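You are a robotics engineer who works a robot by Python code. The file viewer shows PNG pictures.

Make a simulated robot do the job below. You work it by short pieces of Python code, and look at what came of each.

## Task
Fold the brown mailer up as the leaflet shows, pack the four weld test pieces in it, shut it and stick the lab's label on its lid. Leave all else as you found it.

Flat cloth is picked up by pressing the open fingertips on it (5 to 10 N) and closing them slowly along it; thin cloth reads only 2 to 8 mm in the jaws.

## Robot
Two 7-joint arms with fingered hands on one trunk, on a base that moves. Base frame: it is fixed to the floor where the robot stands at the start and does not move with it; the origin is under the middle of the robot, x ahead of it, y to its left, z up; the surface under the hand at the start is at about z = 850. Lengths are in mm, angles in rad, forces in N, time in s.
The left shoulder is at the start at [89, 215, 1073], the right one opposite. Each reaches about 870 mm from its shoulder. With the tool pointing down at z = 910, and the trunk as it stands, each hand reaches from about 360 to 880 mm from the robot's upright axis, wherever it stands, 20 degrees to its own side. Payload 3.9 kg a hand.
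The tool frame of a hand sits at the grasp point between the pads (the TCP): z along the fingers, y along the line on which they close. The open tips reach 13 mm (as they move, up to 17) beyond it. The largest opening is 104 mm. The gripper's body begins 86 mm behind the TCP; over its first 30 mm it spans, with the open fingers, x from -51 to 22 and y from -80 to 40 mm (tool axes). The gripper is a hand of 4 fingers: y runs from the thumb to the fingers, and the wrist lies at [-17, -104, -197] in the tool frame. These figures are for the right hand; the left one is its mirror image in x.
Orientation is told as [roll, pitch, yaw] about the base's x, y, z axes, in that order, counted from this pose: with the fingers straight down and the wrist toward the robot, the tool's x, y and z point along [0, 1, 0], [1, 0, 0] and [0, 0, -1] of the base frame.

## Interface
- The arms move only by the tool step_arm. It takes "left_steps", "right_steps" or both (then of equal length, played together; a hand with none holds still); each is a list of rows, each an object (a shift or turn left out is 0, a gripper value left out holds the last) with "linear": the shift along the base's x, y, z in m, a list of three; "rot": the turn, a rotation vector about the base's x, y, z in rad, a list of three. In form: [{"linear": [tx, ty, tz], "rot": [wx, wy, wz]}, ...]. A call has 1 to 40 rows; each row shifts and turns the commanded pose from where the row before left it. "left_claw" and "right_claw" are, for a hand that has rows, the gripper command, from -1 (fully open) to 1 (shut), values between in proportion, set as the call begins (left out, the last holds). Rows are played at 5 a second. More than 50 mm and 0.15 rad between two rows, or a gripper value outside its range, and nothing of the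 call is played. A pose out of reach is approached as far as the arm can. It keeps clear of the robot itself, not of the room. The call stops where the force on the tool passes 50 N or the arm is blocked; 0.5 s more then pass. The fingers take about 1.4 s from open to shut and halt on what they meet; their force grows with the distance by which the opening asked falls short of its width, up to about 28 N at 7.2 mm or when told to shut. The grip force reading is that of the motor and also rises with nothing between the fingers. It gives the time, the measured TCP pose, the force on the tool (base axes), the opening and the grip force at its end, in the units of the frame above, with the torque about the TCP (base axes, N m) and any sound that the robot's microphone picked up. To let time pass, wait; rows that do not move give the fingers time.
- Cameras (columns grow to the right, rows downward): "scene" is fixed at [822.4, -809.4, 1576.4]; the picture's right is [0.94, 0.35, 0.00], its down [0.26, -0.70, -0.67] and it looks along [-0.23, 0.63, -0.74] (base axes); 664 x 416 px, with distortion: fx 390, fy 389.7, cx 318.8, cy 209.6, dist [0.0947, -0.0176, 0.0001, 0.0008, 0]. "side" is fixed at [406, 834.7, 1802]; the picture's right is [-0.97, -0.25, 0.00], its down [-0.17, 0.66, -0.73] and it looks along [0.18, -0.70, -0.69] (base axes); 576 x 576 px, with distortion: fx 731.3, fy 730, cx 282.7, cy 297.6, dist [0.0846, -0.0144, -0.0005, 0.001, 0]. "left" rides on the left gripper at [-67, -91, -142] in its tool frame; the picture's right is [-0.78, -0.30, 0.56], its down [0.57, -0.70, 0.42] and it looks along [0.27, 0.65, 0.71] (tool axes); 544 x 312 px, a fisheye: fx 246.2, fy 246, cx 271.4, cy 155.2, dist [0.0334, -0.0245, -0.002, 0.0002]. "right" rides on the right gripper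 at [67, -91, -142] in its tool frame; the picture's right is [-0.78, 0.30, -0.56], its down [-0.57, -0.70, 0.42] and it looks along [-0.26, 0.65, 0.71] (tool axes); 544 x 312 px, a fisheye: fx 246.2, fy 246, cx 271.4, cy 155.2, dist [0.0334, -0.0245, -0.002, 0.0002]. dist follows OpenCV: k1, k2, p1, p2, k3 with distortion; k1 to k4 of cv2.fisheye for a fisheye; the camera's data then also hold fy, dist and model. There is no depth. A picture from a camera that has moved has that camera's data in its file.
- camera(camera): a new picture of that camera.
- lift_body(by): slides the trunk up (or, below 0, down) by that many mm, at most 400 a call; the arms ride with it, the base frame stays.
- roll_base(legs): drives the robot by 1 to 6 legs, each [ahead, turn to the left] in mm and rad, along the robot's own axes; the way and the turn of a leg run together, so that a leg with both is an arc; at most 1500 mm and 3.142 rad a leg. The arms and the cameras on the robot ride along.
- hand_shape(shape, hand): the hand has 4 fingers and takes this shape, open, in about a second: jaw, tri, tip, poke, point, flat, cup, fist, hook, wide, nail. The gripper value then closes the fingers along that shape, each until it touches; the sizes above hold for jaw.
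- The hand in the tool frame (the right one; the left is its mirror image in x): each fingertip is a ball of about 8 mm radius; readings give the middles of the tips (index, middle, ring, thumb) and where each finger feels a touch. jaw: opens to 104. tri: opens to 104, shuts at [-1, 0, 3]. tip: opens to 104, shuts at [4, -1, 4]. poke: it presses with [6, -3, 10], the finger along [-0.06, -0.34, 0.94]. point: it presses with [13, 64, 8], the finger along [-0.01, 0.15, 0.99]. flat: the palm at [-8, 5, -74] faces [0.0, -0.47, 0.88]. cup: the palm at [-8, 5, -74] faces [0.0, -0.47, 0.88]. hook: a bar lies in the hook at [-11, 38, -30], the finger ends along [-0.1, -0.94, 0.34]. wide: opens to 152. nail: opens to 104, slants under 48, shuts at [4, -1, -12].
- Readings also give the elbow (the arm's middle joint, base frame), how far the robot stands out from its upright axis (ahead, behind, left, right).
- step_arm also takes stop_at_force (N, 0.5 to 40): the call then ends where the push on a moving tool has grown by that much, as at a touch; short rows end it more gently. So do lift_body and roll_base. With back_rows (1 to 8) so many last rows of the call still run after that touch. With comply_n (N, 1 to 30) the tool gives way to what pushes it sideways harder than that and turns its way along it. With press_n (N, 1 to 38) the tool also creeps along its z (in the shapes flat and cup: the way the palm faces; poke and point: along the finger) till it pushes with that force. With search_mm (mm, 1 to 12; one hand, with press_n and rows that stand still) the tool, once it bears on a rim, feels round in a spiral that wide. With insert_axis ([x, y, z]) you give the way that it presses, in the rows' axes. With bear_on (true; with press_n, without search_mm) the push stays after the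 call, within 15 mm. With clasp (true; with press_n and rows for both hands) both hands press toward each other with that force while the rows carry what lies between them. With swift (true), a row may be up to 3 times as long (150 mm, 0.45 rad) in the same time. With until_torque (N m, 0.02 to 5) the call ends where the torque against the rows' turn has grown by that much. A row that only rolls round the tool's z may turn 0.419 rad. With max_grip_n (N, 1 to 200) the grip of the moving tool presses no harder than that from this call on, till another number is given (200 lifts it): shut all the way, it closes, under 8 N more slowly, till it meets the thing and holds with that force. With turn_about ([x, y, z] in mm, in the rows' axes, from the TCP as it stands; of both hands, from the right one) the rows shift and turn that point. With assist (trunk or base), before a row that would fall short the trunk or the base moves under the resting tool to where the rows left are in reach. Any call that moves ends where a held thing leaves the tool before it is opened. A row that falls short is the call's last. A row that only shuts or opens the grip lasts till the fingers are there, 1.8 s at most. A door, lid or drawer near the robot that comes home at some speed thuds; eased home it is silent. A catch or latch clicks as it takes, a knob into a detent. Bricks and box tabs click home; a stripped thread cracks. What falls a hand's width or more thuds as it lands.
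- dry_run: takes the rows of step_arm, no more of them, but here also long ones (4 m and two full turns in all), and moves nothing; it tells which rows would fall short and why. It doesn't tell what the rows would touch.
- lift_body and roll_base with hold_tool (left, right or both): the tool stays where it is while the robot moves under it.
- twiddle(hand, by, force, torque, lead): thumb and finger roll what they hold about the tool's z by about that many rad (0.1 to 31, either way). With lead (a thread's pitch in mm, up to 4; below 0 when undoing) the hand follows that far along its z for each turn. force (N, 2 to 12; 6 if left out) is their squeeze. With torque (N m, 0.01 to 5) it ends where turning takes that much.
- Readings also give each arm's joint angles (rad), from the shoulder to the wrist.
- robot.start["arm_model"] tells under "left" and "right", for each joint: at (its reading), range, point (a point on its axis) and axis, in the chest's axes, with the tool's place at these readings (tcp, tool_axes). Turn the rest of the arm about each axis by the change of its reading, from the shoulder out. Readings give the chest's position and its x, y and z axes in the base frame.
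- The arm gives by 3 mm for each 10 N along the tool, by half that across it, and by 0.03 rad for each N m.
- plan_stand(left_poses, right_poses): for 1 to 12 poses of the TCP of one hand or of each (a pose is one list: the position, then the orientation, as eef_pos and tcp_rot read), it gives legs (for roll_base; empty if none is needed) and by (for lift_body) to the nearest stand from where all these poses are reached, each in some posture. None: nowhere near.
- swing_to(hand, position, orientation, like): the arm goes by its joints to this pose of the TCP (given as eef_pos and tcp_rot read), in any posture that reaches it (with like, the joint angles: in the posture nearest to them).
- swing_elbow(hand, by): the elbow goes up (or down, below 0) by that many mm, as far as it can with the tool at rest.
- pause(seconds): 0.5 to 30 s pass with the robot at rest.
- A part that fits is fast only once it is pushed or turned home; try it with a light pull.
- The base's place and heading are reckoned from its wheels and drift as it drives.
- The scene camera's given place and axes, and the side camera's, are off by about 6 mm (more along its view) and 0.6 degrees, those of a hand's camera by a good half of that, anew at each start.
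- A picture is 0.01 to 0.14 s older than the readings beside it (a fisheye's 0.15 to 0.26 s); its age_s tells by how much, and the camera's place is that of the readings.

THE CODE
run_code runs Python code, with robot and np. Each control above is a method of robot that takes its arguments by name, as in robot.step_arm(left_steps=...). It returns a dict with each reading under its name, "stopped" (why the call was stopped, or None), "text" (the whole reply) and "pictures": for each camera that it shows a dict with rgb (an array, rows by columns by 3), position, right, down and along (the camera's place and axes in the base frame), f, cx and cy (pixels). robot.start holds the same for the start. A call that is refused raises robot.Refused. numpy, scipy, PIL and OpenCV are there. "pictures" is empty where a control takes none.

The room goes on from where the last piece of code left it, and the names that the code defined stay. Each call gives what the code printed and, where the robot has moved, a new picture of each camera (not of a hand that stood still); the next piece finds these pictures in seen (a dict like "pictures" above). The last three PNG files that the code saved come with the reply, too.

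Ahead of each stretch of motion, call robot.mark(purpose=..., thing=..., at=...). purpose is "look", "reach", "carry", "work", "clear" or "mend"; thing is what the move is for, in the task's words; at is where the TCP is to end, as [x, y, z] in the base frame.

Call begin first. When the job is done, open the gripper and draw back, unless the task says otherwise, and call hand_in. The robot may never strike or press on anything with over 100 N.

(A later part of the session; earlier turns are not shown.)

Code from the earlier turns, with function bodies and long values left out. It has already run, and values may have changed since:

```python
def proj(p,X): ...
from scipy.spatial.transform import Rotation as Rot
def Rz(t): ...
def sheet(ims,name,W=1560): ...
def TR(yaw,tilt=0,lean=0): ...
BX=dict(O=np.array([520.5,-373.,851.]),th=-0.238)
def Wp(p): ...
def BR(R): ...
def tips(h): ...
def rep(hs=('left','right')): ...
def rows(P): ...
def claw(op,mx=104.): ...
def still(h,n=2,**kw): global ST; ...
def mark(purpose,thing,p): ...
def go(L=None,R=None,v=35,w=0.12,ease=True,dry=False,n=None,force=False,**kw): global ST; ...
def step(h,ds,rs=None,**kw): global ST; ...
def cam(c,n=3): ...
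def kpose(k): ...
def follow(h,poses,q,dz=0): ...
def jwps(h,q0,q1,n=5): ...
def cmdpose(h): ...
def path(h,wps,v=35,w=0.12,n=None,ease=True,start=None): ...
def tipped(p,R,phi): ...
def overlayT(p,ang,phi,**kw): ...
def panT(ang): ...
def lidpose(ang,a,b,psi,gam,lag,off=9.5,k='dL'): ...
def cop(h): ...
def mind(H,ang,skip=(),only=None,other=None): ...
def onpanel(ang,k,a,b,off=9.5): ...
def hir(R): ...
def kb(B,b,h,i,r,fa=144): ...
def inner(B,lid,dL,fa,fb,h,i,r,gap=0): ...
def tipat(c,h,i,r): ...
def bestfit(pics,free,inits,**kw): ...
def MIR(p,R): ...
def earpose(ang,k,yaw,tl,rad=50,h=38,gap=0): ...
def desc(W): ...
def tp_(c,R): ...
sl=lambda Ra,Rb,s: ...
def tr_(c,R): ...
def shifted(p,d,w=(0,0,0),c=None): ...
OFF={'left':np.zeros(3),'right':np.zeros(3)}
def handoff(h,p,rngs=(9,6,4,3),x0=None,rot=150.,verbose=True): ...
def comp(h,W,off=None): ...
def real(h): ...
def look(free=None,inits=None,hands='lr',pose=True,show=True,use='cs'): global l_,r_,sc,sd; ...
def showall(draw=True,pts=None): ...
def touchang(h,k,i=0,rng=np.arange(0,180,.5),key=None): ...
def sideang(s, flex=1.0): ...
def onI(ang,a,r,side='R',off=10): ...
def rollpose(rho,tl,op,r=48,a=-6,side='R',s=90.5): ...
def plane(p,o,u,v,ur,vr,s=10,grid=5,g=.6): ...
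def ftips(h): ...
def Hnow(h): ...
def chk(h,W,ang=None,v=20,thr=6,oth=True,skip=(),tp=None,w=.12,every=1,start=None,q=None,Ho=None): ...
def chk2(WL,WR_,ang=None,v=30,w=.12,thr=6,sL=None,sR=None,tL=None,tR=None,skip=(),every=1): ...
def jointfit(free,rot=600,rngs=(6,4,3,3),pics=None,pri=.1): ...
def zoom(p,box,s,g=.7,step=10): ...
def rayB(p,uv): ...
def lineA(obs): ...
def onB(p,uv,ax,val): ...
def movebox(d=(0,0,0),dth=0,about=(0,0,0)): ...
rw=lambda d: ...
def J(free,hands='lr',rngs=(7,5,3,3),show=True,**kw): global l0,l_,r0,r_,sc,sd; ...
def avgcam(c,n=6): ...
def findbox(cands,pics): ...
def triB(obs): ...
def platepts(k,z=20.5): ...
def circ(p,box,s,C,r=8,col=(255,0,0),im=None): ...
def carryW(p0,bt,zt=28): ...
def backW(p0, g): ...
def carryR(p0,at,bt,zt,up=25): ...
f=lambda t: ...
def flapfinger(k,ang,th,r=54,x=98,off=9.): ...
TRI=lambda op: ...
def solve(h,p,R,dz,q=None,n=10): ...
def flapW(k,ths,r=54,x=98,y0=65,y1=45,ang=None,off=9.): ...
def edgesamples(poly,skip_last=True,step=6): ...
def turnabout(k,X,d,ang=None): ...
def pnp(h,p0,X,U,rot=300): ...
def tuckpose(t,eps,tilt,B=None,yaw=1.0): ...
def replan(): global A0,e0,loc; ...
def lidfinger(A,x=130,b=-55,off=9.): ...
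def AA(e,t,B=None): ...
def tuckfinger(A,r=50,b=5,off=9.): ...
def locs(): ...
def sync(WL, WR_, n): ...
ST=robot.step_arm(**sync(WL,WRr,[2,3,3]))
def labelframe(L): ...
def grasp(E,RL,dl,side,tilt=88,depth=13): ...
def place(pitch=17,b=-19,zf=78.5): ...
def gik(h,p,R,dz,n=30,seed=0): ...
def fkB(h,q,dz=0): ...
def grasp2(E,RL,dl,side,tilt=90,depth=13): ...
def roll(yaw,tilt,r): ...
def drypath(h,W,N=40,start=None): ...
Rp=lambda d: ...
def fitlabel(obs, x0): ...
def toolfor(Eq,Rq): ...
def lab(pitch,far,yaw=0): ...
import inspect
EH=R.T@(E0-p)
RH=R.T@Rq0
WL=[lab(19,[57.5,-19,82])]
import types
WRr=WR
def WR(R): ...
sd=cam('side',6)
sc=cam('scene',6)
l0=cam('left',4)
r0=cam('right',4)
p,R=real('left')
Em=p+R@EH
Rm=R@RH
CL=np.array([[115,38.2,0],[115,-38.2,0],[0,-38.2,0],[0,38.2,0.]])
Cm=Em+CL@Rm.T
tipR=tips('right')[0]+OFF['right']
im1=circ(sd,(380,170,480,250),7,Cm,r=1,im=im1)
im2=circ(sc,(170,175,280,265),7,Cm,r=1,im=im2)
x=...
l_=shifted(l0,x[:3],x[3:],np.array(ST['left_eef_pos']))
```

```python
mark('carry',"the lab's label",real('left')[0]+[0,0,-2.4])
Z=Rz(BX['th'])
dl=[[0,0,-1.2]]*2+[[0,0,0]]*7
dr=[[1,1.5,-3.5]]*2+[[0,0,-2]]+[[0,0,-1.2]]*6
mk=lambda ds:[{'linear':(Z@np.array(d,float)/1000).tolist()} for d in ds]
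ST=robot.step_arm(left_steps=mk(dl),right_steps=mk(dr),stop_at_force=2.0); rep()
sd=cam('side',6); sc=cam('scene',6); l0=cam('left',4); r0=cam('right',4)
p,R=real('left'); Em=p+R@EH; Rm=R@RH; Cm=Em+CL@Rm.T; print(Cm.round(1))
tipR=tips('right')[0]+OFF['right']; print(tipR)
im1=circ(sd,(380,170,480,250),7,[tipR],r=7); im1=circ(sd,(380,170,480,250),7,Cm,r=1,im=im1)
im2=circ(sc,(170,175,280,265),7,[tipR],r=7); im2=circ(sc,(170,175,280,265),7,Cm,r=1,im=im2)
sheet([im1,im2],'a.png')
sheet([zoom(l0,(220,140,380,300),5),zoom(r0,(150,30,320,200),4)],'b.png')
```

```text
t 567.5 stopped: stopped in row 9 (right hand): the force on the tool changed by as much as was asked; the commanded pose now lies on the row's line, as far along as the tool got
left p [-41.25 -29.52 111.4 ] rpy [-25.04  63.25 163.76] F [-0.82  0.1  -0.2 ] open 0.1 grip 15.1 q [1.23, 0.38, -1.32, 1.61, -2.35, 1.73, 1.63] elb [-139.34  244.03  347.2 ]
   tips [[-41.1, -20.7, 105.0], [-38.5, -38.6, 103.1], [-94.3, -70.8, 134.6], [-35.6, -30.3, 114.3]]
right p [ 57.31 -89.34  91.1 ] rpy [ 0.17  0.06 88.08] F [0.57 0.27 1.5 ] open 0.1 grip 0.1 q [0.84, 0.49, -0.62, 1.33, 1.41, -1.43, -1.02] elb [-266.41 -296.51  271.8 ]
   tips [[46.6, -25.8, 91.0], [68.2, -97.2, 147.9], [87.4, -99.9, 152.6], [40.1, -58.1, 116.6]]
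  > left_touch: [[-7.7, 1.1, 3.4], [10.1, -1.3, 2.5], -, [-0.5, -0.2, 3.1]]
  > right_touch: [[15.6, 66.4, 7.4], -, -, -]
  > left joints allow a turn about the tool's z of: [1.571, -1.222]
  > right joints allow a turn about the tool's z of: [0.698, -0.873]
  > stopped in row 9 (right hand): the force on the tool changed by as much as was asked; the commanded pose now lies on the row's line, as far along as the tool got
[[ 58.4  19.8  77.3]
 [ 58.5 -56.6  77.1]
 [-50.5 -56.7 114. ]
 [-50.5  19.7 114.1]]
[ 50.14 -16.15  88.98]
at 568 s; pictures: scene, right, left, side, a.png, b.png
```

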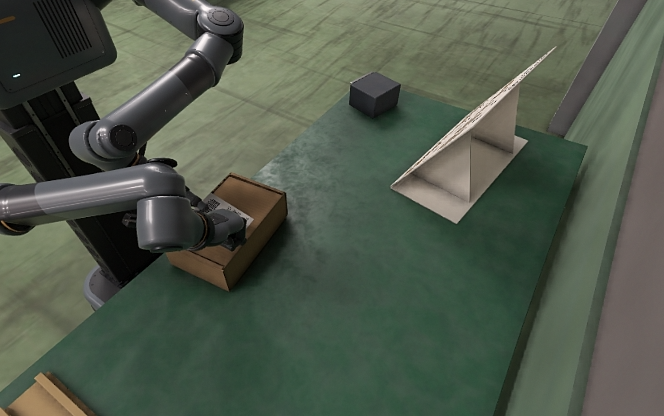

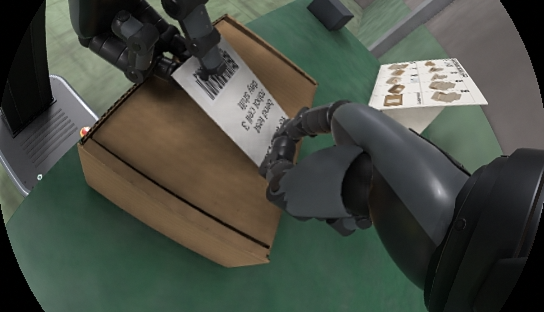

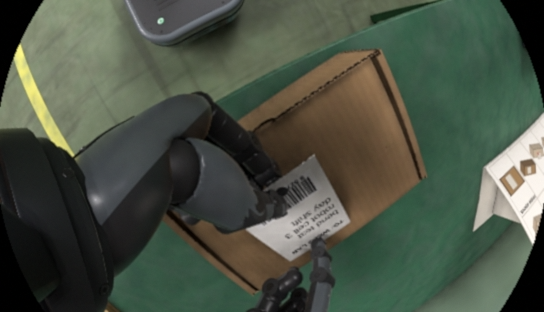

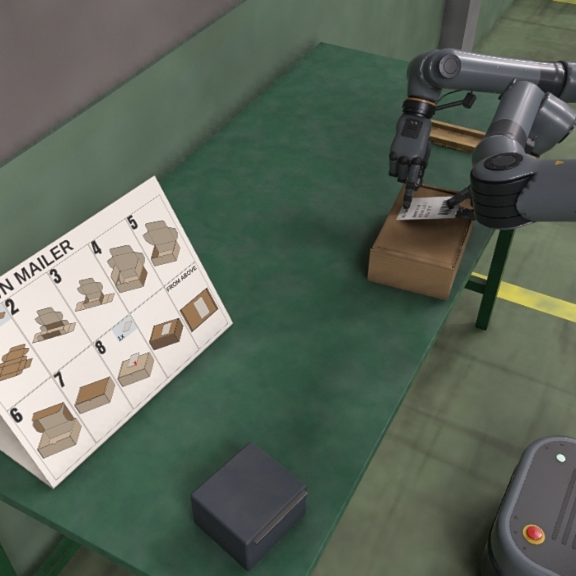

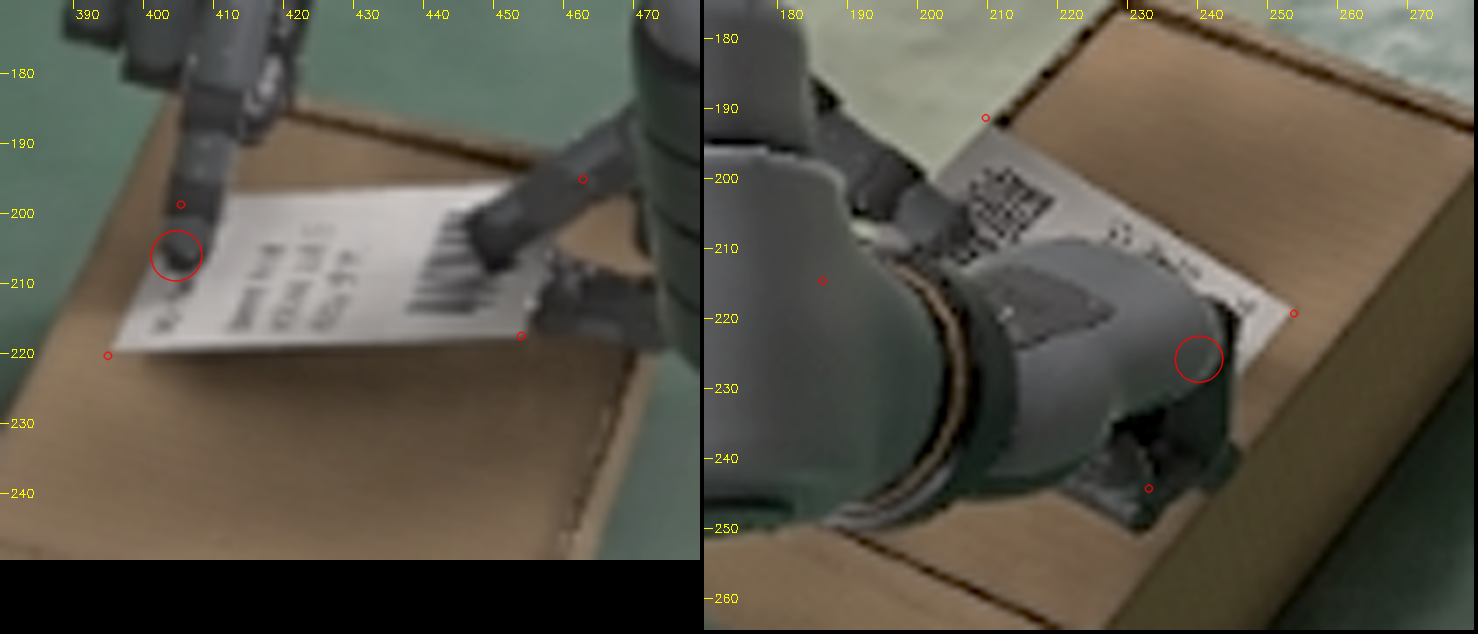

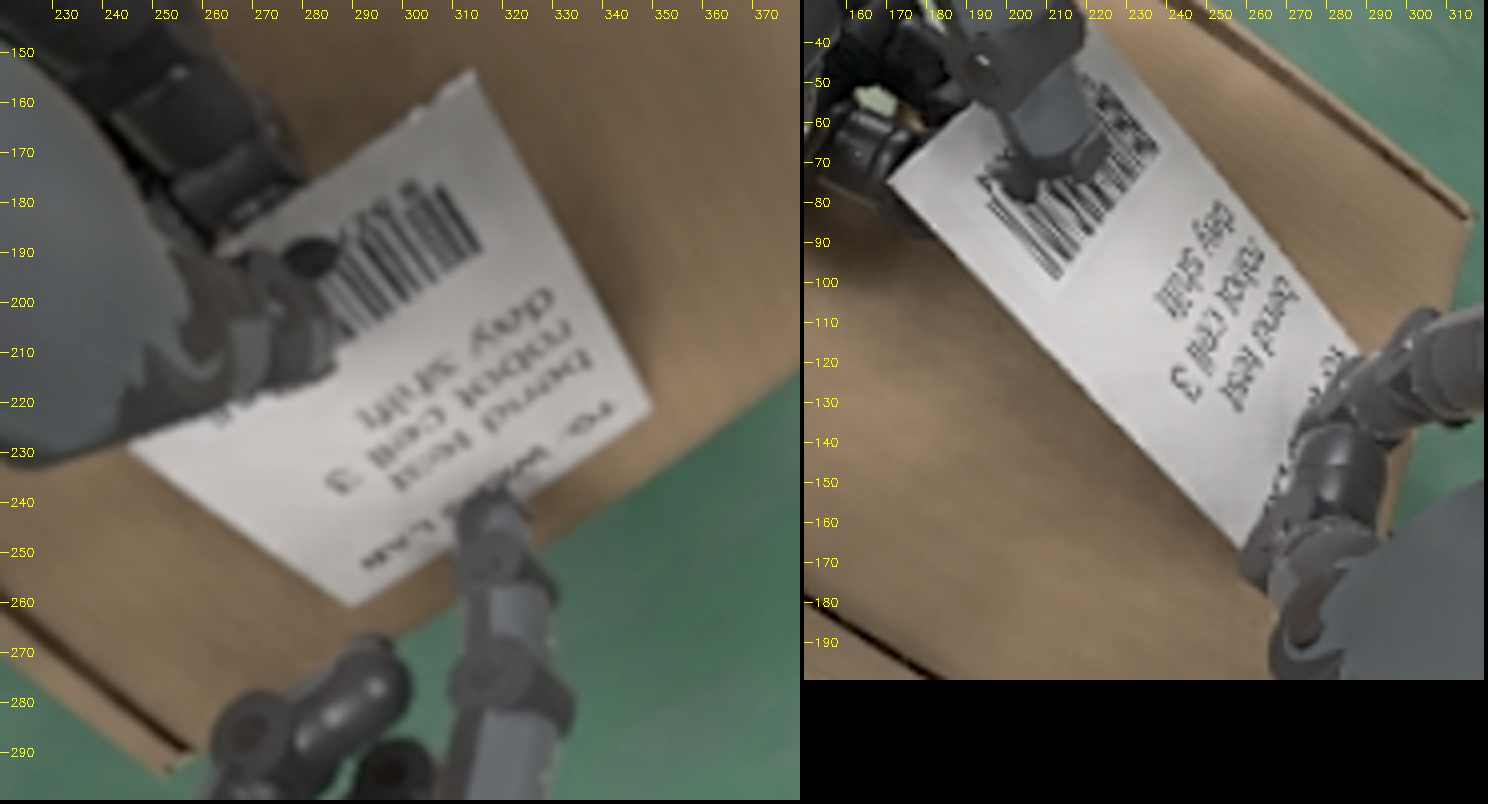

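```python
mark('work',"the lab's label",real('right')[0])
still('right',2,press_n=3,bear_on=True); rep(['right'])
mark('clear',"the lab's label",real('left')[0]+[-36,0,4])
step('left',[[0,0,0],[-2,0,.7],[-4,0,1],[-5,0,.8],[-5,0,.5],[-5,0,.3],[-5,0,.2],[-5,0,.2],[-5,0,.3]],left_claw=claw(8),stop_at_force=5); rep()
sd=cam('side',6); sc=cam('scene',6); l0=cam('left',4); r0=cam('right',4)
Ct=np.array([[57.5,19.2,79],[57.5,-57.2,79],[-57.5,-57.2,76],[-57.5,19.2,76]])
im1=circ(sd,(380,170,480,250),7,Ct,r=1)
im2=circ(sc,(170,175,280,265),7,Ct,r=1)
sheet([im1,im2],'a.png')
sheet([zoom(l0,(220,140,380,300),5),zoom(r0,(130,30,320,200),4)],'b.png')
```

```text
t 568.2 stopped: None
right p [ 57.12 -89.46  90.5 ] rpy [ 0.23 -0.06 88.08] F [ 1.51 -0.02  2.  ] open 96.0 grip 0.2 q [0.84, 0.49, -0.62, 1.33, 1.41, -1.43, -1.02] elb [-266.41 -296.51  271.8 ]
   tips [[46.2, -25.9, 91.8], [68.1, -97.4, 147.2], [87.2, -100.1, 152.0], [40.0, -58.3, 116.1]]
  > left_mean force: [-0.18, -0.03, -0.31]
  > left_touch: [[-8.2, 1.8, 2.4], [10.2, -1.2, 2.9], -, [0.8, 0.3, 2.8]]
  > right_mean force: [0.32, -0.39, 1.46]
  > right_still pressing with: 3
  > right_touch: [[15.9, 68.5, 5.5], -, -, -]
  > right joints allow a turn about the tool's z of: [0.698, -0.873]
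t 571.2 stopped: None
left p [-78.21 -28.78 116.1 ] rpy [-24.87  63.31 163.65] F [-0.69 -0.08  0.5 ] open 7.7 grip 0.1 q [1.27, 0.37, -1.38, 1.69, -2.3, 1.76, 1.74] elb [-138.29  235.39  353.9 ]
   tips [[-80.7, -18.9, 105.0], [-78.9, -37.2, 101.6], [-120.3, -68.5, 138.6], [-70.1, -30.5, 126.0]]
right p [ 56.99 -89.18  86.5 ] rpy [ 0.23 -0.06 88.08] F [-0.14  0.29  0.9 ] open 0.2 grip 0.0 q [0.83, 0.48, -0.62, 1.32, 1.41, -1.42, -1.03] elb [-267.67 -293.64  269.7 ]
   tips [[46.8, -25.6, 87.2], [68.0, -97.1, 143.2], [87.1, -99.9, 148.0], [39.8, -58.0, 112.1]]
  > right_still pressing with: 3
  > right_touch: [[13.1, 63.1, 6.5], -, -, -]
  > left joints allow a turn about the tool's z of: [1.396, -1.222]
at 571 s; pictures: scene, right, left, side, a.png, b.png
```

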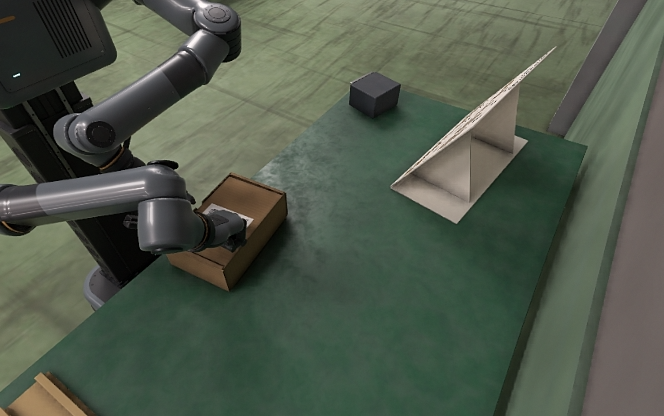

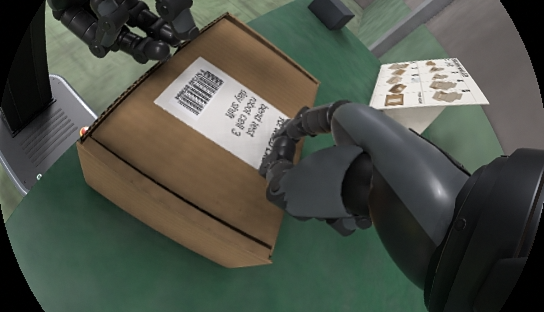

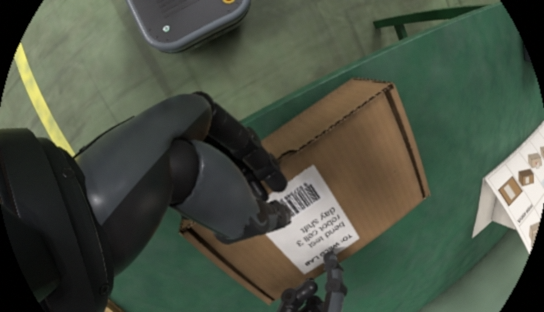

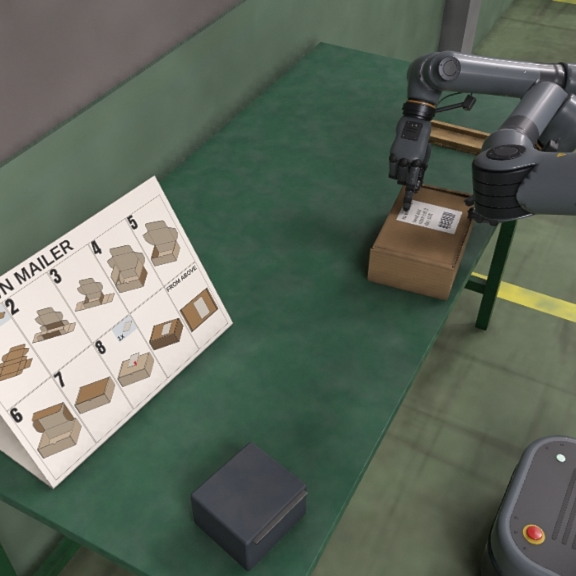

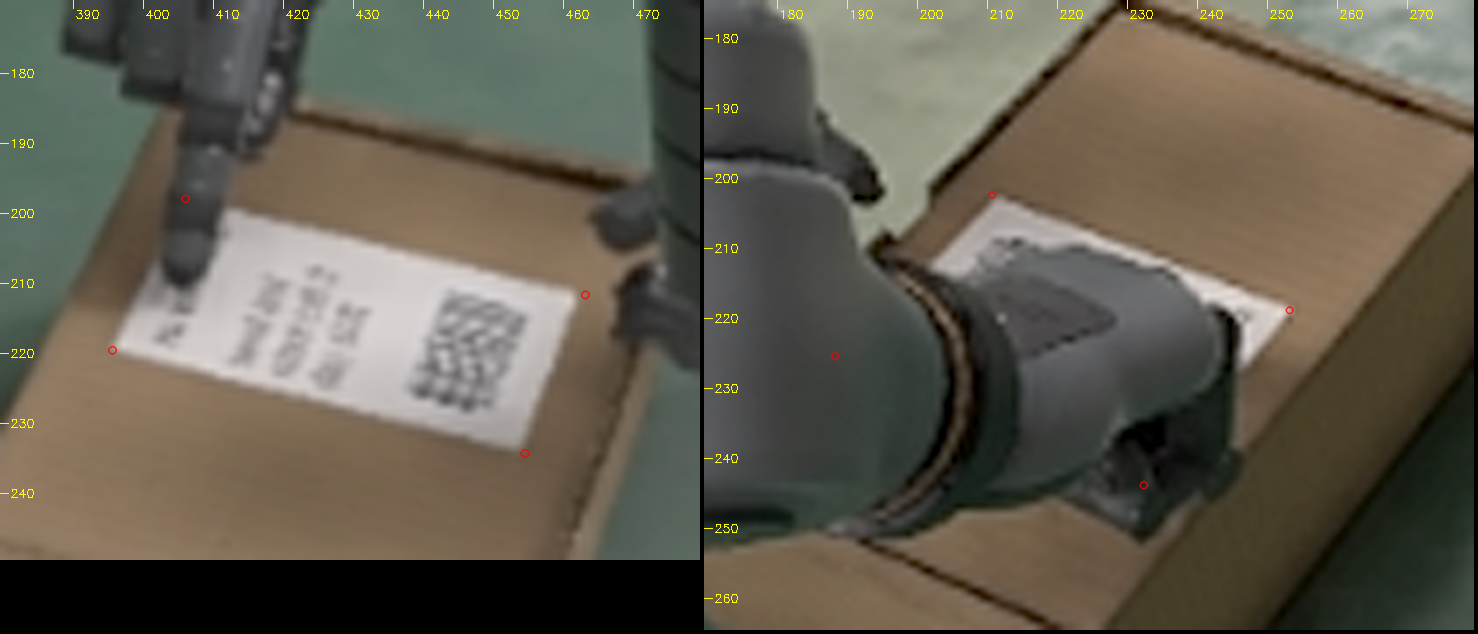

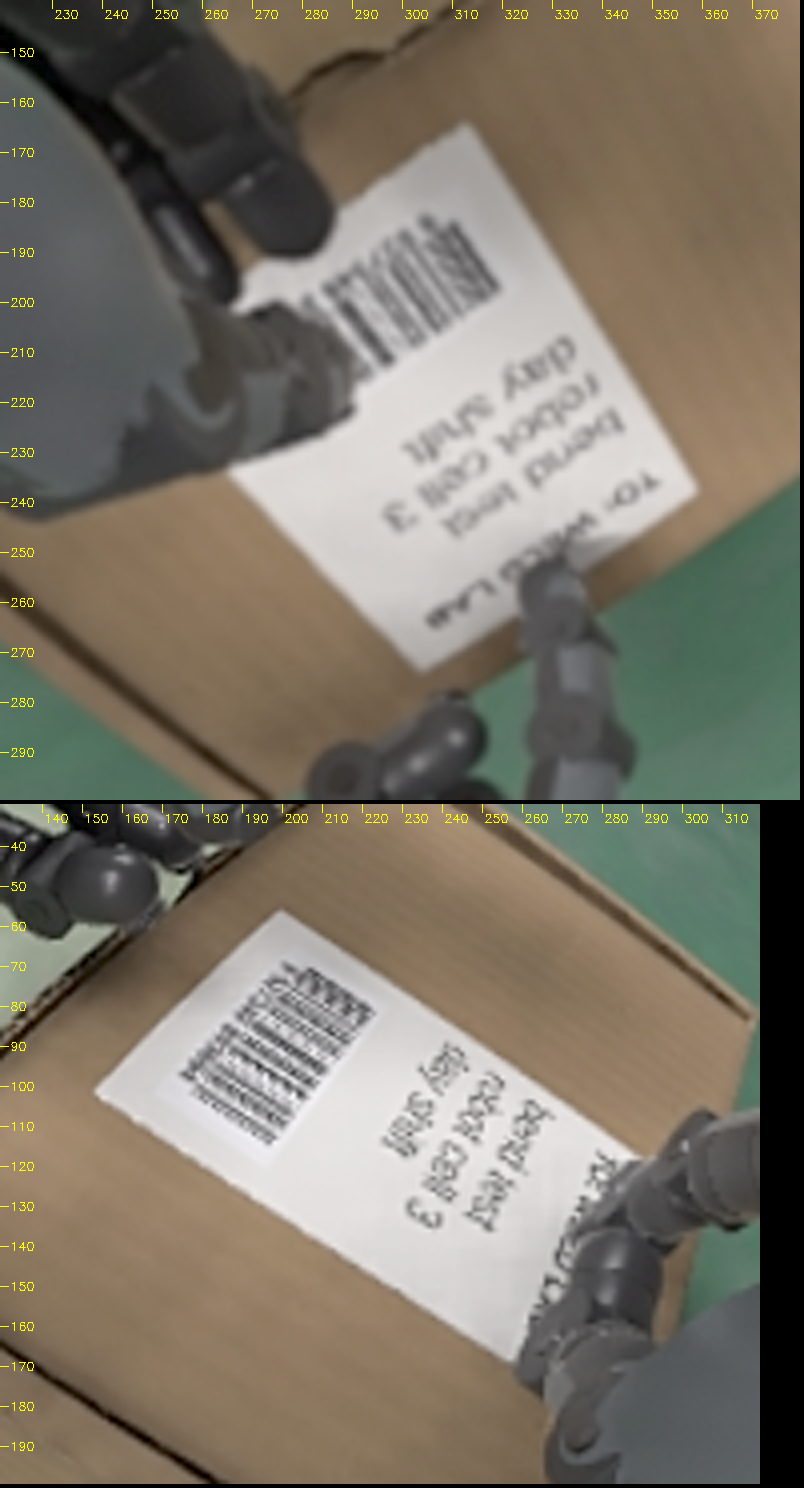

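```python
mark('work',"the lab's label",real('right')[0])
step('right',[[0,0,-.9]]*7,stop_at_force=8); rep(['right'])
print(tips('right')[0]+OFF['right'])
pL,RL=real('left')
for tgt,rot in [([-95,110,200],(0,0,-15)),([-90,130,210],(0,0,-25)),([-70,150,210],(0,10,-25))]:
    Rt=Rot.from_rotvec(np.radians(rot)).as_matrix()@RL
    WL=[(pL+[-12,20,30],RL),(np.array(tgt,float),Rt)]
    print(tgt); chk('left',WL,v=30,thr=15,every=3); go(L=comp('left',WL),v=30,dry=True)
```

```text
t 573.4 stopped: stopped in row 7 (right hand): the force on the tool changed by as much as was asked; the commanded pose now lies on the row's line, as far along as the tool got
right p [ 56.71 -88.51  85.  ] rpy [ 0.17 -0.74 88.25] F [0.18 1.03 2.8 ] open 96.0 grip 0.1 q [0.83, 0.48, -0.61, 1.31, 1.42, -1.42, -1.04] elb [-267.22 -291.57  270.7 ]
   tips [[45.9, -26.3, 85.4], [67.6, -97.1, 141.7], [86.8, -99.8, 146.4], [39.4, -57.7, 111.0]]
  > right_touch: [[12.2, 62.3, 6.5], -, -, -]
  > right joints allow a turn about the tool's z of: [1.047, -0.698]
  > stopped in row 7 (right hand): the force on the tool changed by as much as was asked; the commanded pose now lies on the row's line, as far along as the tool got
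[ 49.4  -16.65  83.44]
[-95, 110, 200]
0 [-74. -21. 115.] e 0.0 [ 1.26  0.4  -1.38  1.71 -2.3   1.75  1.74] {'middle/F': 11.8}
3 [-88.   9. 154.] e 0.0 [ 1.29  0.53 -1.34  1.9  -2.24  1.81  1.75] {}
6 [-95.  81. 193.] e 0.0 [ 1.29  0.89 -1.29  2.25 -2.17  1.73  1.59] {}
8 [-95. 110. 200.] e 0.0 [ 1.28  1.05 -1.28  2.35 -2.16  1.66  1.51] {}
8 ['every row is in reach']
[-90, 130, 210]
0 [-74. -21. 115.] e 0.0 [ 1.26  0.4  -1.38  1.71 -2.3   1.75  1.74] {'middle/F': 11.8}
3 [-87.   8. 153.] e 0.0 [ 1.29  0.53 -1.34  1.9  -2.24  1.8   1.74] {}
6 [-90.  74. 195.] e 0.0 [ 1.3   0.91 -1.3   2.25 -2.18  1.68  1.52] {}
9 [-90. 130. 210.] e 0.0 [ 1.27  1.27 -1.27  2.45 -2.13  1.47  1.28] {}
9 ['every row is in reach']
[-70, 150, 210]
0 [-74. -21. 115.] e 0.0 [ 1.26  0.4  -1.38  1.71 -2.3   1.75  1.74] {'middle/F': 11.8}
3 [-86.   7. 152.] e 0.0 [ 1.29  0.52 -1.34  1.88 -2.23  1.8   1.74] {}
6 [-84.  68. 190.] e 0.0 [ 1.28  0.87 -1.25  2.16 -2.09  1.7   1.48] {}
9 [-72. 141. 209.] e 0.0 [ 1.21  1.29 -1.17  2.31 -1.93  1.48  1.09] {}
10 [-70. 150. 210.] e 0.0 [ 1.2   1.34 -1.16  2.32 -1.91  1.45  1.04] {}
10 ['every row is in reach']
at 573 s; pictures: scene, right, side
```

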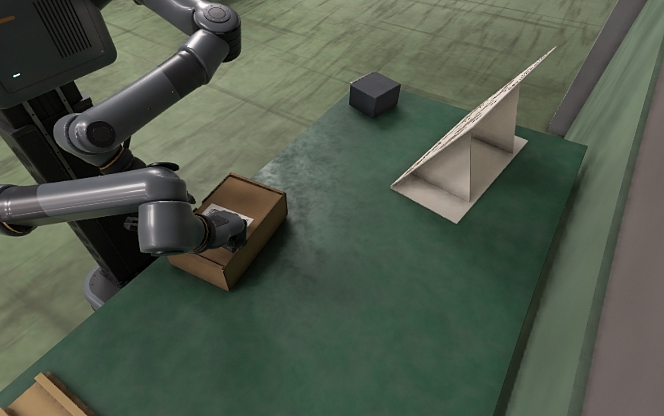

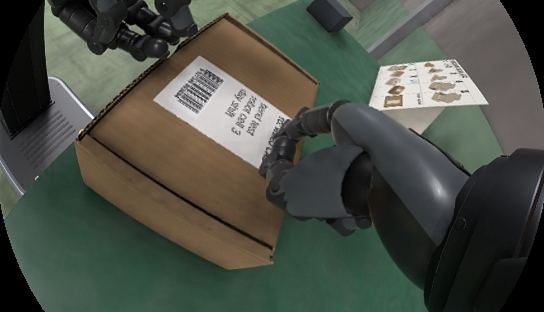

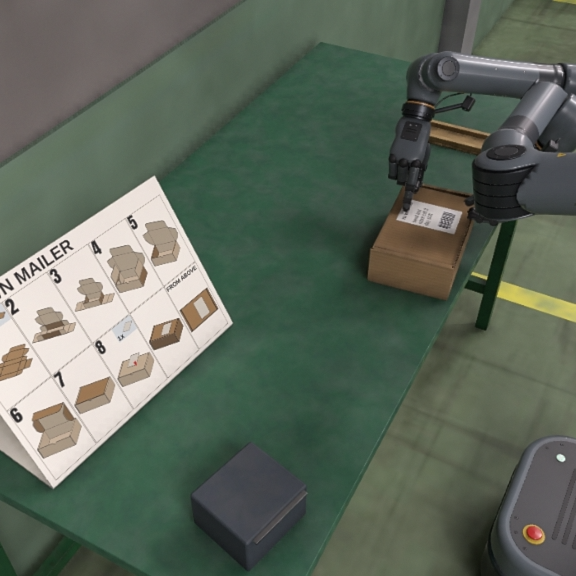

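```python
pL,RL=real('left')
Rt=Rot.from_rotvec(np.radians((0,10,-25))).as_matrix()@RL
WL=[(pL+[-12,20,30],RL),(np.array([-70,140,210.]),Rt)]
WRr=[tr_(np.array([49,-17,94.]),TR(88)),tr_(np.array([25,-18,97.]),TR(88)),tr_(np.array([0,-18,90.]),TR(88))]
Ps=go(L=comp('left',WL),R=comp('right',WRr),v=30,dry=True)
mark('reach',"the lab's label",WRr[-1][0])
go(L=comp('left',WL),R=comp('right',WRr),v=30,left_claw=claw(30)); rep()
mark('work',"the lab's label",WRr[-1][0]+[0,0,-8])
step('right',[[0,0,-2]]*2+[[0,0,-1.2]]*7,stop_at_force=9); rep(['right'])
print(tips('right')[0]+OFF['right'])
sd=cam('side',6); sc=cam('scene',6); r0=cam('right',4)
sheet([circ(sd,(360,160,490,300),5,Ct,r=1),circ(sc,(160,165,295,295),5,Ct,r=1)],'a.png')
sheet([zoom(r0,(60,0,380,290),3)],'b.png')
```

```text
9 ['every row is in reach']
t 575.6 stopped: None
left p [-72.91 132.84 212.  ] rpy [-16.84  54.49 145.43] F [-0.02  1.   -0.3 ] open 29.0 grip 0.0 q [1.27, 1.28, -1.22, 2.31, -1.91, 1.46, 1.09] elb [-202.52  459.17  460.1 ]
   tips [[-78.1, 147.6, 191.7], [-84.3, 129.7, 189.2], [-123.5, 113.8, 242.6], [-58.3, 124.3, 229.8]]
right p [  8.31 -93.09  89.7 ] rpy [-0.11  0.69 87.73] F [-0.55 -0.47 -0.1 ] open 0.0 grip 0.1 q [0.68, 0.58, -0.6, 1.61, 1.38, -1.43, -0.91] elb [-304.66 -322.42  253.1 ]
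   tips [[-2.2, -29.4, 88.6], [18.9, -100.3, 146.6], [38.0, -103.1, 151.5], [-8.8, -61.5, 114.8]]
  > left joints allow a turn about the tool's z of: [2.618, -1.571]
  > right joints allow a turn about the tool's z of: [2.793, -2.443]
t 578.0 stopped: stopped in row 9 (right hand): the force on the tool changed by as much as was asked; the commanded pose now lies on the row's line, as far along as the tool got
right p [  6.85 -91.06  84.3 ] rpy [ 0.06  0.06 87.96] F [-0.3   0.77  3.1 ] open 0.0 grip 0.0 q [0.68, 0.58, -0.6, 1.6, 1.39, -1.42, -0.92] elb [-306.72 -322.87  249.3 ]
   tips [[-3.9, -27.4, 83.9], [17.6, -98.9, 141.1], [36.8, -101.7, 145.9], [-10.3, -59.8, 109.8]]
  > right_touch: [[11.5, 63.0, 6.6], -, -, -]
  > right joints allow a turn about the tool's z of: [2.793, -2.443]
  > stopped in row 9 (right hand): the force on the tool changed by as much as was asked; the commanded pose now lies on the row's line, as far along as the tool got
[ -0.4  -17.73  81.95]
at 578 s; pictures: scene, right, left, side, a.png, b.png
```

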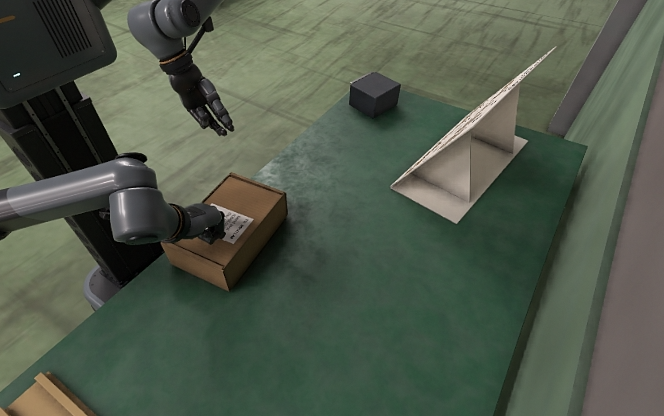

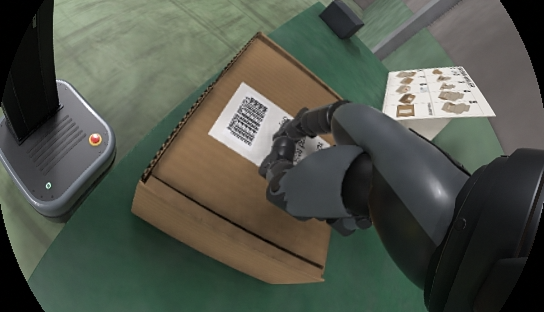

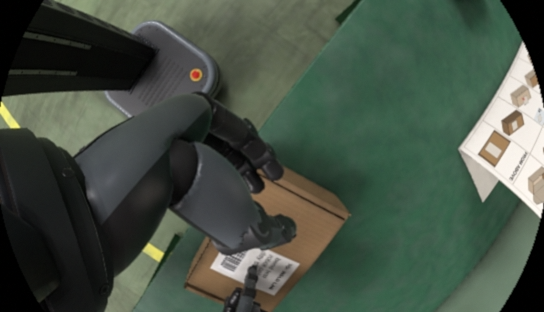

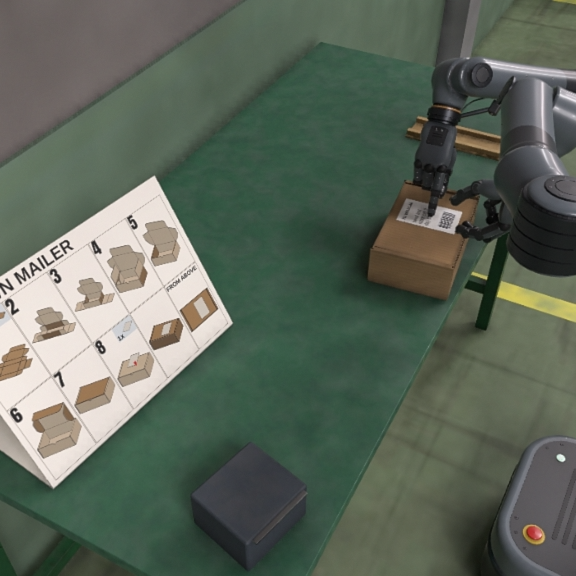

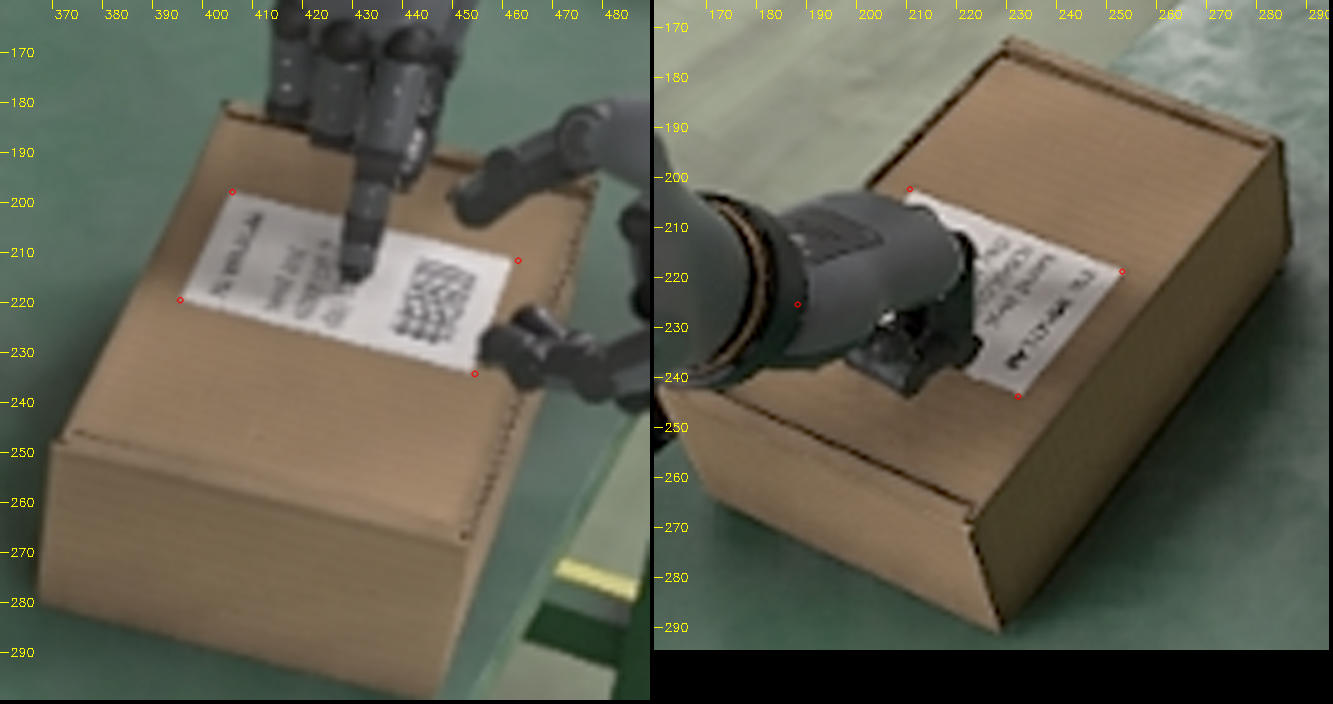

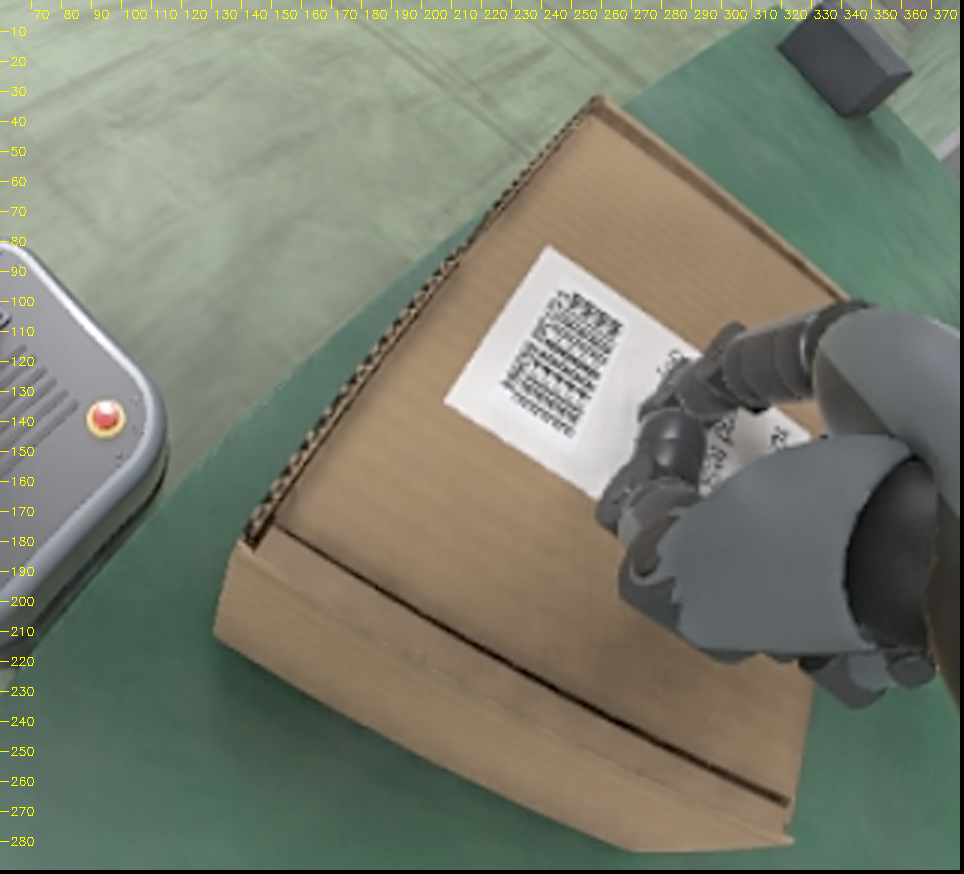

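```python
still('right',4,press_n=10); rep(['right'])
def dab(a,b,n=9):
    c0=tips('right')[0]+OFF['right']; zs=84.3+a*0.03
    W=[tr_(np.r_[c0[:2],c0[2]+11],TR(88)),tr_(np.array([(a+c0[0])/2,(b+c0[1])/2,zs+11]),TR(88)),tr_(np.array([a,b,zs+5]),TR(88)),tr_(np.array([a,b,zs+1]),TR(88))]
    mark('work',"the lab's label",W[-1][0])
    go(R=comp('right',W),v=20)
    print('over',(tips('right')[0]+OFF['right']).round(1),np.array(ST['right_ft_force']).round(1))
    still('right',4,press_n=n)
    print('down',(tips('right')[0]+OFF['right']).round(1),ST['stopped'],[l for l in ST['text'].split('\n') if 'right_mean' in l or 'right_touch' in l or 'right_ft' in l or 'sound' in l])
W=[tr_(np.array([-42,-41,90.]),TR(88)),tr_(np.array([-42,4,86.]),TR(88))]
chk('right',W,thr=12,every=2); go(R=comp('right',W),dry=True)
dab(-42,-41)
r0=cam('right',4); sd=cam('side',6)
sheet([circ(sd,(360,160,490,300),5,Ct,r=1),zoom(r0,(130,30,400,300),3)],'a.png')
```

```text
t 578.9 stopped: None
right p [  6.48 -93.01  84.4 ] rpy [-0.11 -0.17 87.96] F [-0.09 -2.53  9.1 ] open 0.0 grip 0.1 q [0.68, 0.58, -0.6, 1.59, 1.38, -1.41, -0.93] elb [-308.72 -323.82  251.2 ]
   tips [[-4.3, -29.4, 84.3], [17.1, -101.1, 141.2], [36.2, -103.9, 146.0], [-10.8, -61.9, 110.0]]
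  > left_mean force: [-0.03, -0.12, 0.39]
  > right_mean force: [-0.35, -1.43, 7.32]
  > right_touch: [[12.8, 67.3, 5.3], -, -, -]
  > right joints allow a turn about the tool's z of: [2.793, -2.443]
0 [ 10. -83.  82.] e 0.0 [ 0.69  0.56 -0.61  1.58  1.38 -1.41 -0.92] {'index/lid': -4.7}
2 [-13. -98.  87.] e 0.0 [ 0.62  0.62 -0.58  1.69  1.39 -1.42 -0.9 ] {'index/lid': 0.0}
4 [ -32. -103.   89.] e 0.0 [ 0.57  0.66 -0.57  1.78  1.39 -1.43 -0.87] {'index/lid': 3.2}
6 [-32. -68.  86.] e 0.0 [ 0.59  0.6  -0.62  1.78  1.34 -1.4  -0.82] {'index/lid': 0.3}
7 [-32. -59.  86.] e 0.0 [ 0.6   0.59 -0.63  1.78  1.32 -1.4  -0.8 ] {'index/lid': -0.7}
5 ['every row is in reach']
over [-40.9 -40.1  82.5] [ 0.4 -1.2  0.5]
down [-41.2 -38.2  81.9] None ['right_ft_force: [-0.9, -1.0, 6.2]', 'right_mean force: [-0.74, -2.46, 6.24]', 'right_touch: [[11.9, 68.1, 5.0], -, -, -]']
at 582 s; pictures: scene, right, side, a.png
```

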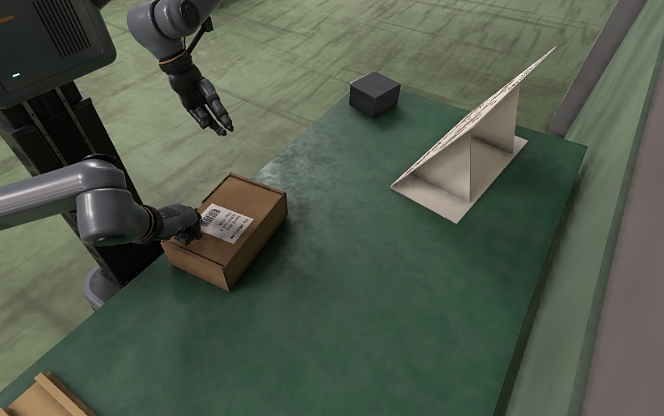

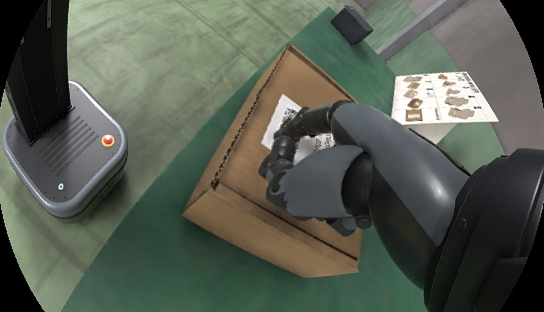

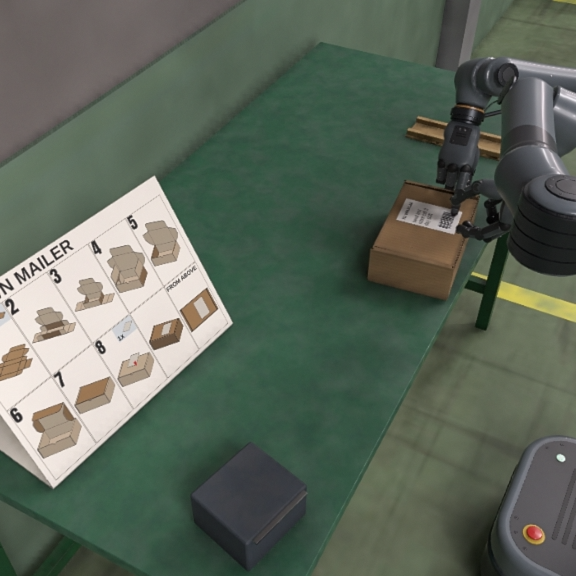

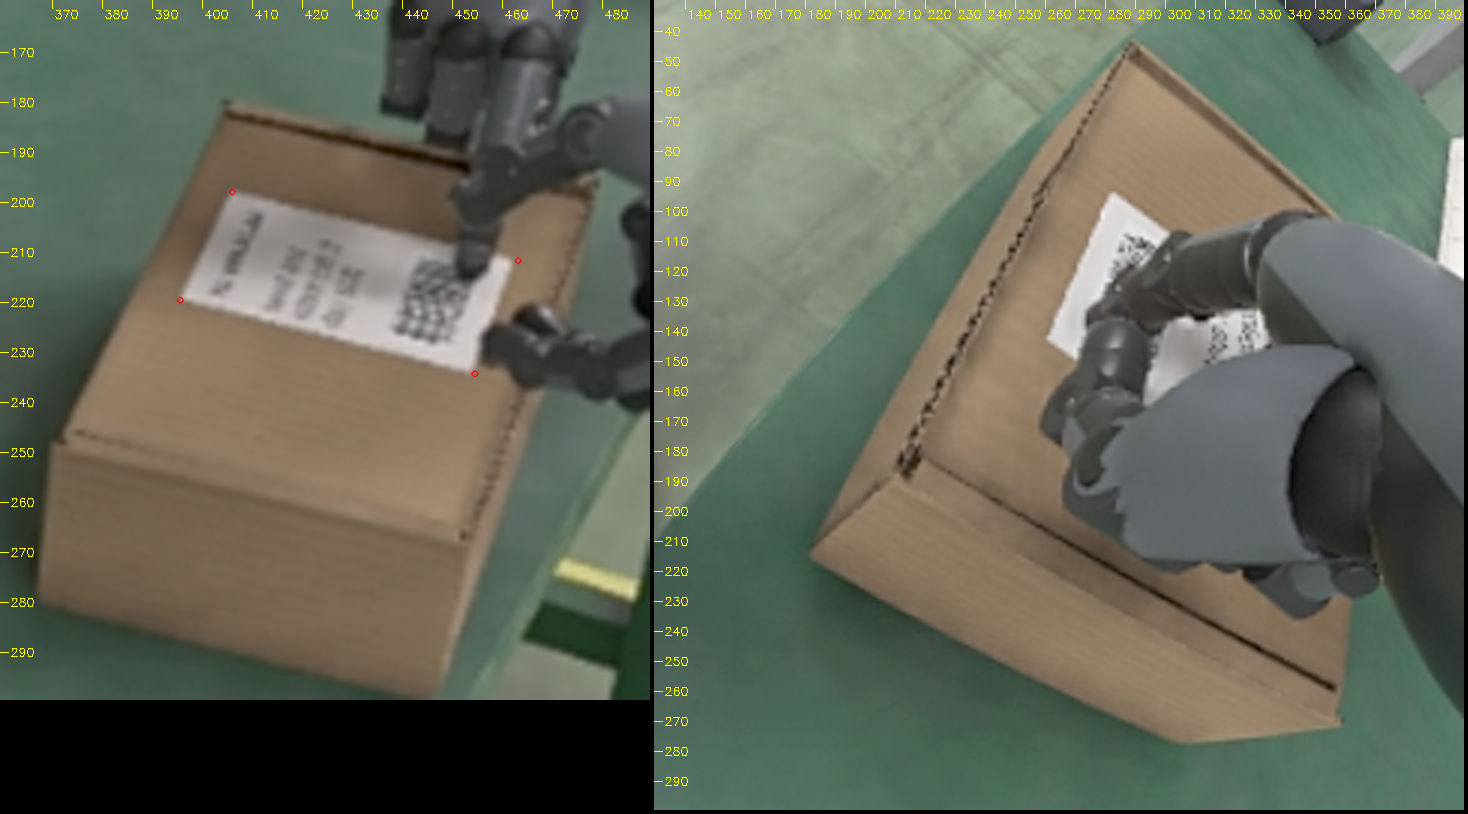

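```python
for a,b in [(-42,3),(42,3),(42,-42)]:
    dab(a,b)
rep(['right'])
r0=cam('right',4); sd=cam('side',6); sc=cam('scene',6)
sheet([circ(sd,(360,160,490,300),5,Ct,r=1),zoom(r0,(70,20,340,290),3)],'a.png')
pR,RR=real('right')
for tgt,yaw in [([-20,-230,230],70),([-40,-240,240],60)]:
    W=[(pR+[0,-6,30],RR),(np.array(tgt,float),TR(yaw))]
    chk('right',W,v=30,thr=15,every=3); go(R=comp('right',W),v=30,dry=True)
```

```text
over [-42.4   3.7  81.5] [ 0.9 -0.3  1.8]
down [-41.9   3.6  79.4] None ['right_ft_force: [0.9, -2.2, 9.0]', 'right_mean force: [0.45, -2.04, 6.6]', 'right_touch: [[12.6, 66.4, 5.2], -, -, -]']
over [40.6  2.  85.1] [ 0.4 -2.1  0.2]
down [41.8  4.2 82.4] None ['right_ft_force: [-0.9, -2.0, 8.8]', 'right_mean force: [-0.24, -1.73, 6.13]', 'right_touch: [[14.3, 66.9, 4.6], -, -, -]']
over [ 40.2 -42.2  83. ] [-0.1  0.   2.4]
down [ 39.8 -41.1  84. ] None ['right_ft_force: [0.4, -2.5, 8.4]', 'right_mean force: [-0.18, -2.03, 6.27]', 'right_touch: [[13.2, 67.3, 5.8], -, -, -]']
t 590.8 stopped: None
right p [  47.81 -114.68   86.9 ] rpy [ 0.06  0.29 88.13] F [ 0.7  -2.43  8.4 ] open 0.0 grip 0.1 q [0.79, 0.53, -0.59, 1.37, 1.42, -1.44, -1.04] elb [-276.39 -309.71  268.4 ]
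   tips [[36.3, -50.8, 86.0], [58.6, -122.2, 143.7], [77.7, -124.9, 148.5], [30.5, -83.4, 112.3]]
  > left_mean force: [-0.12, 0.19, 0.08]
  > right_mean force: [-0.18, -2.03, 6.27]
  > right_touch: [[13.2, 67.3, 5.8], -, -, -]
  > right joints allow a turn about the tool's z of: [3.142, -1.047]
0 [  51. -105.   85.] e 0.0 [ 0.81  0.51 -0.6   1.35  1.41 -1.43 -1.04] {'index/lid': -4.0}
3 [  50. -118.  132.] e 0.0 [ 0.82  0.57 -0.55  1.44  1.44 -1.49 -0.95] {}
6 [  27. -160.  190.] e 0.0 [ 0.75  0.71 -0.42  1.66  1.47 -1.54 -0.76] {}
9 [ -15. -222.  227.] e 0.0 [ 0.6   0.88 -0.24  1.84  1.55 -1.58 -0.65] {}
10 [ -20. -230.  230.] e 0.0 [ 0.58  0.89 -0.22  1.86  1.56 -1.58 -0.64] {}
10 ['every row is in reach']
0 [  51. -105.   85.] e 0.0 [ 0.81  0.51 -0.6   1.35  1.41 -1.43 -1.04] {'index/lid': -4.0}
3 [  50. -117.  131.] e 0.0 [ 0.82  0.57 -0.55  1.44  1.43 -1.48 -0.94] {}
6 [  28. -155.  188.] e 0.0 [ 0.73  0.71 -0.43  1.69  1.43 -1.51 -0.69] {}
9 [ -20. -216.  231.] e 0.0 [ 0.56  0.88 -0.22  1.93  1.48 -1.53 -0.5 ] {}
11 [ -40. -240.  240.] e 0.0 [ 0.47  0.94 -0.13  2.    1.5  -1.54 -0.46] {}
11 ['every row is in reach']
at 591 s; pictures: scene, right, side, a.png
```

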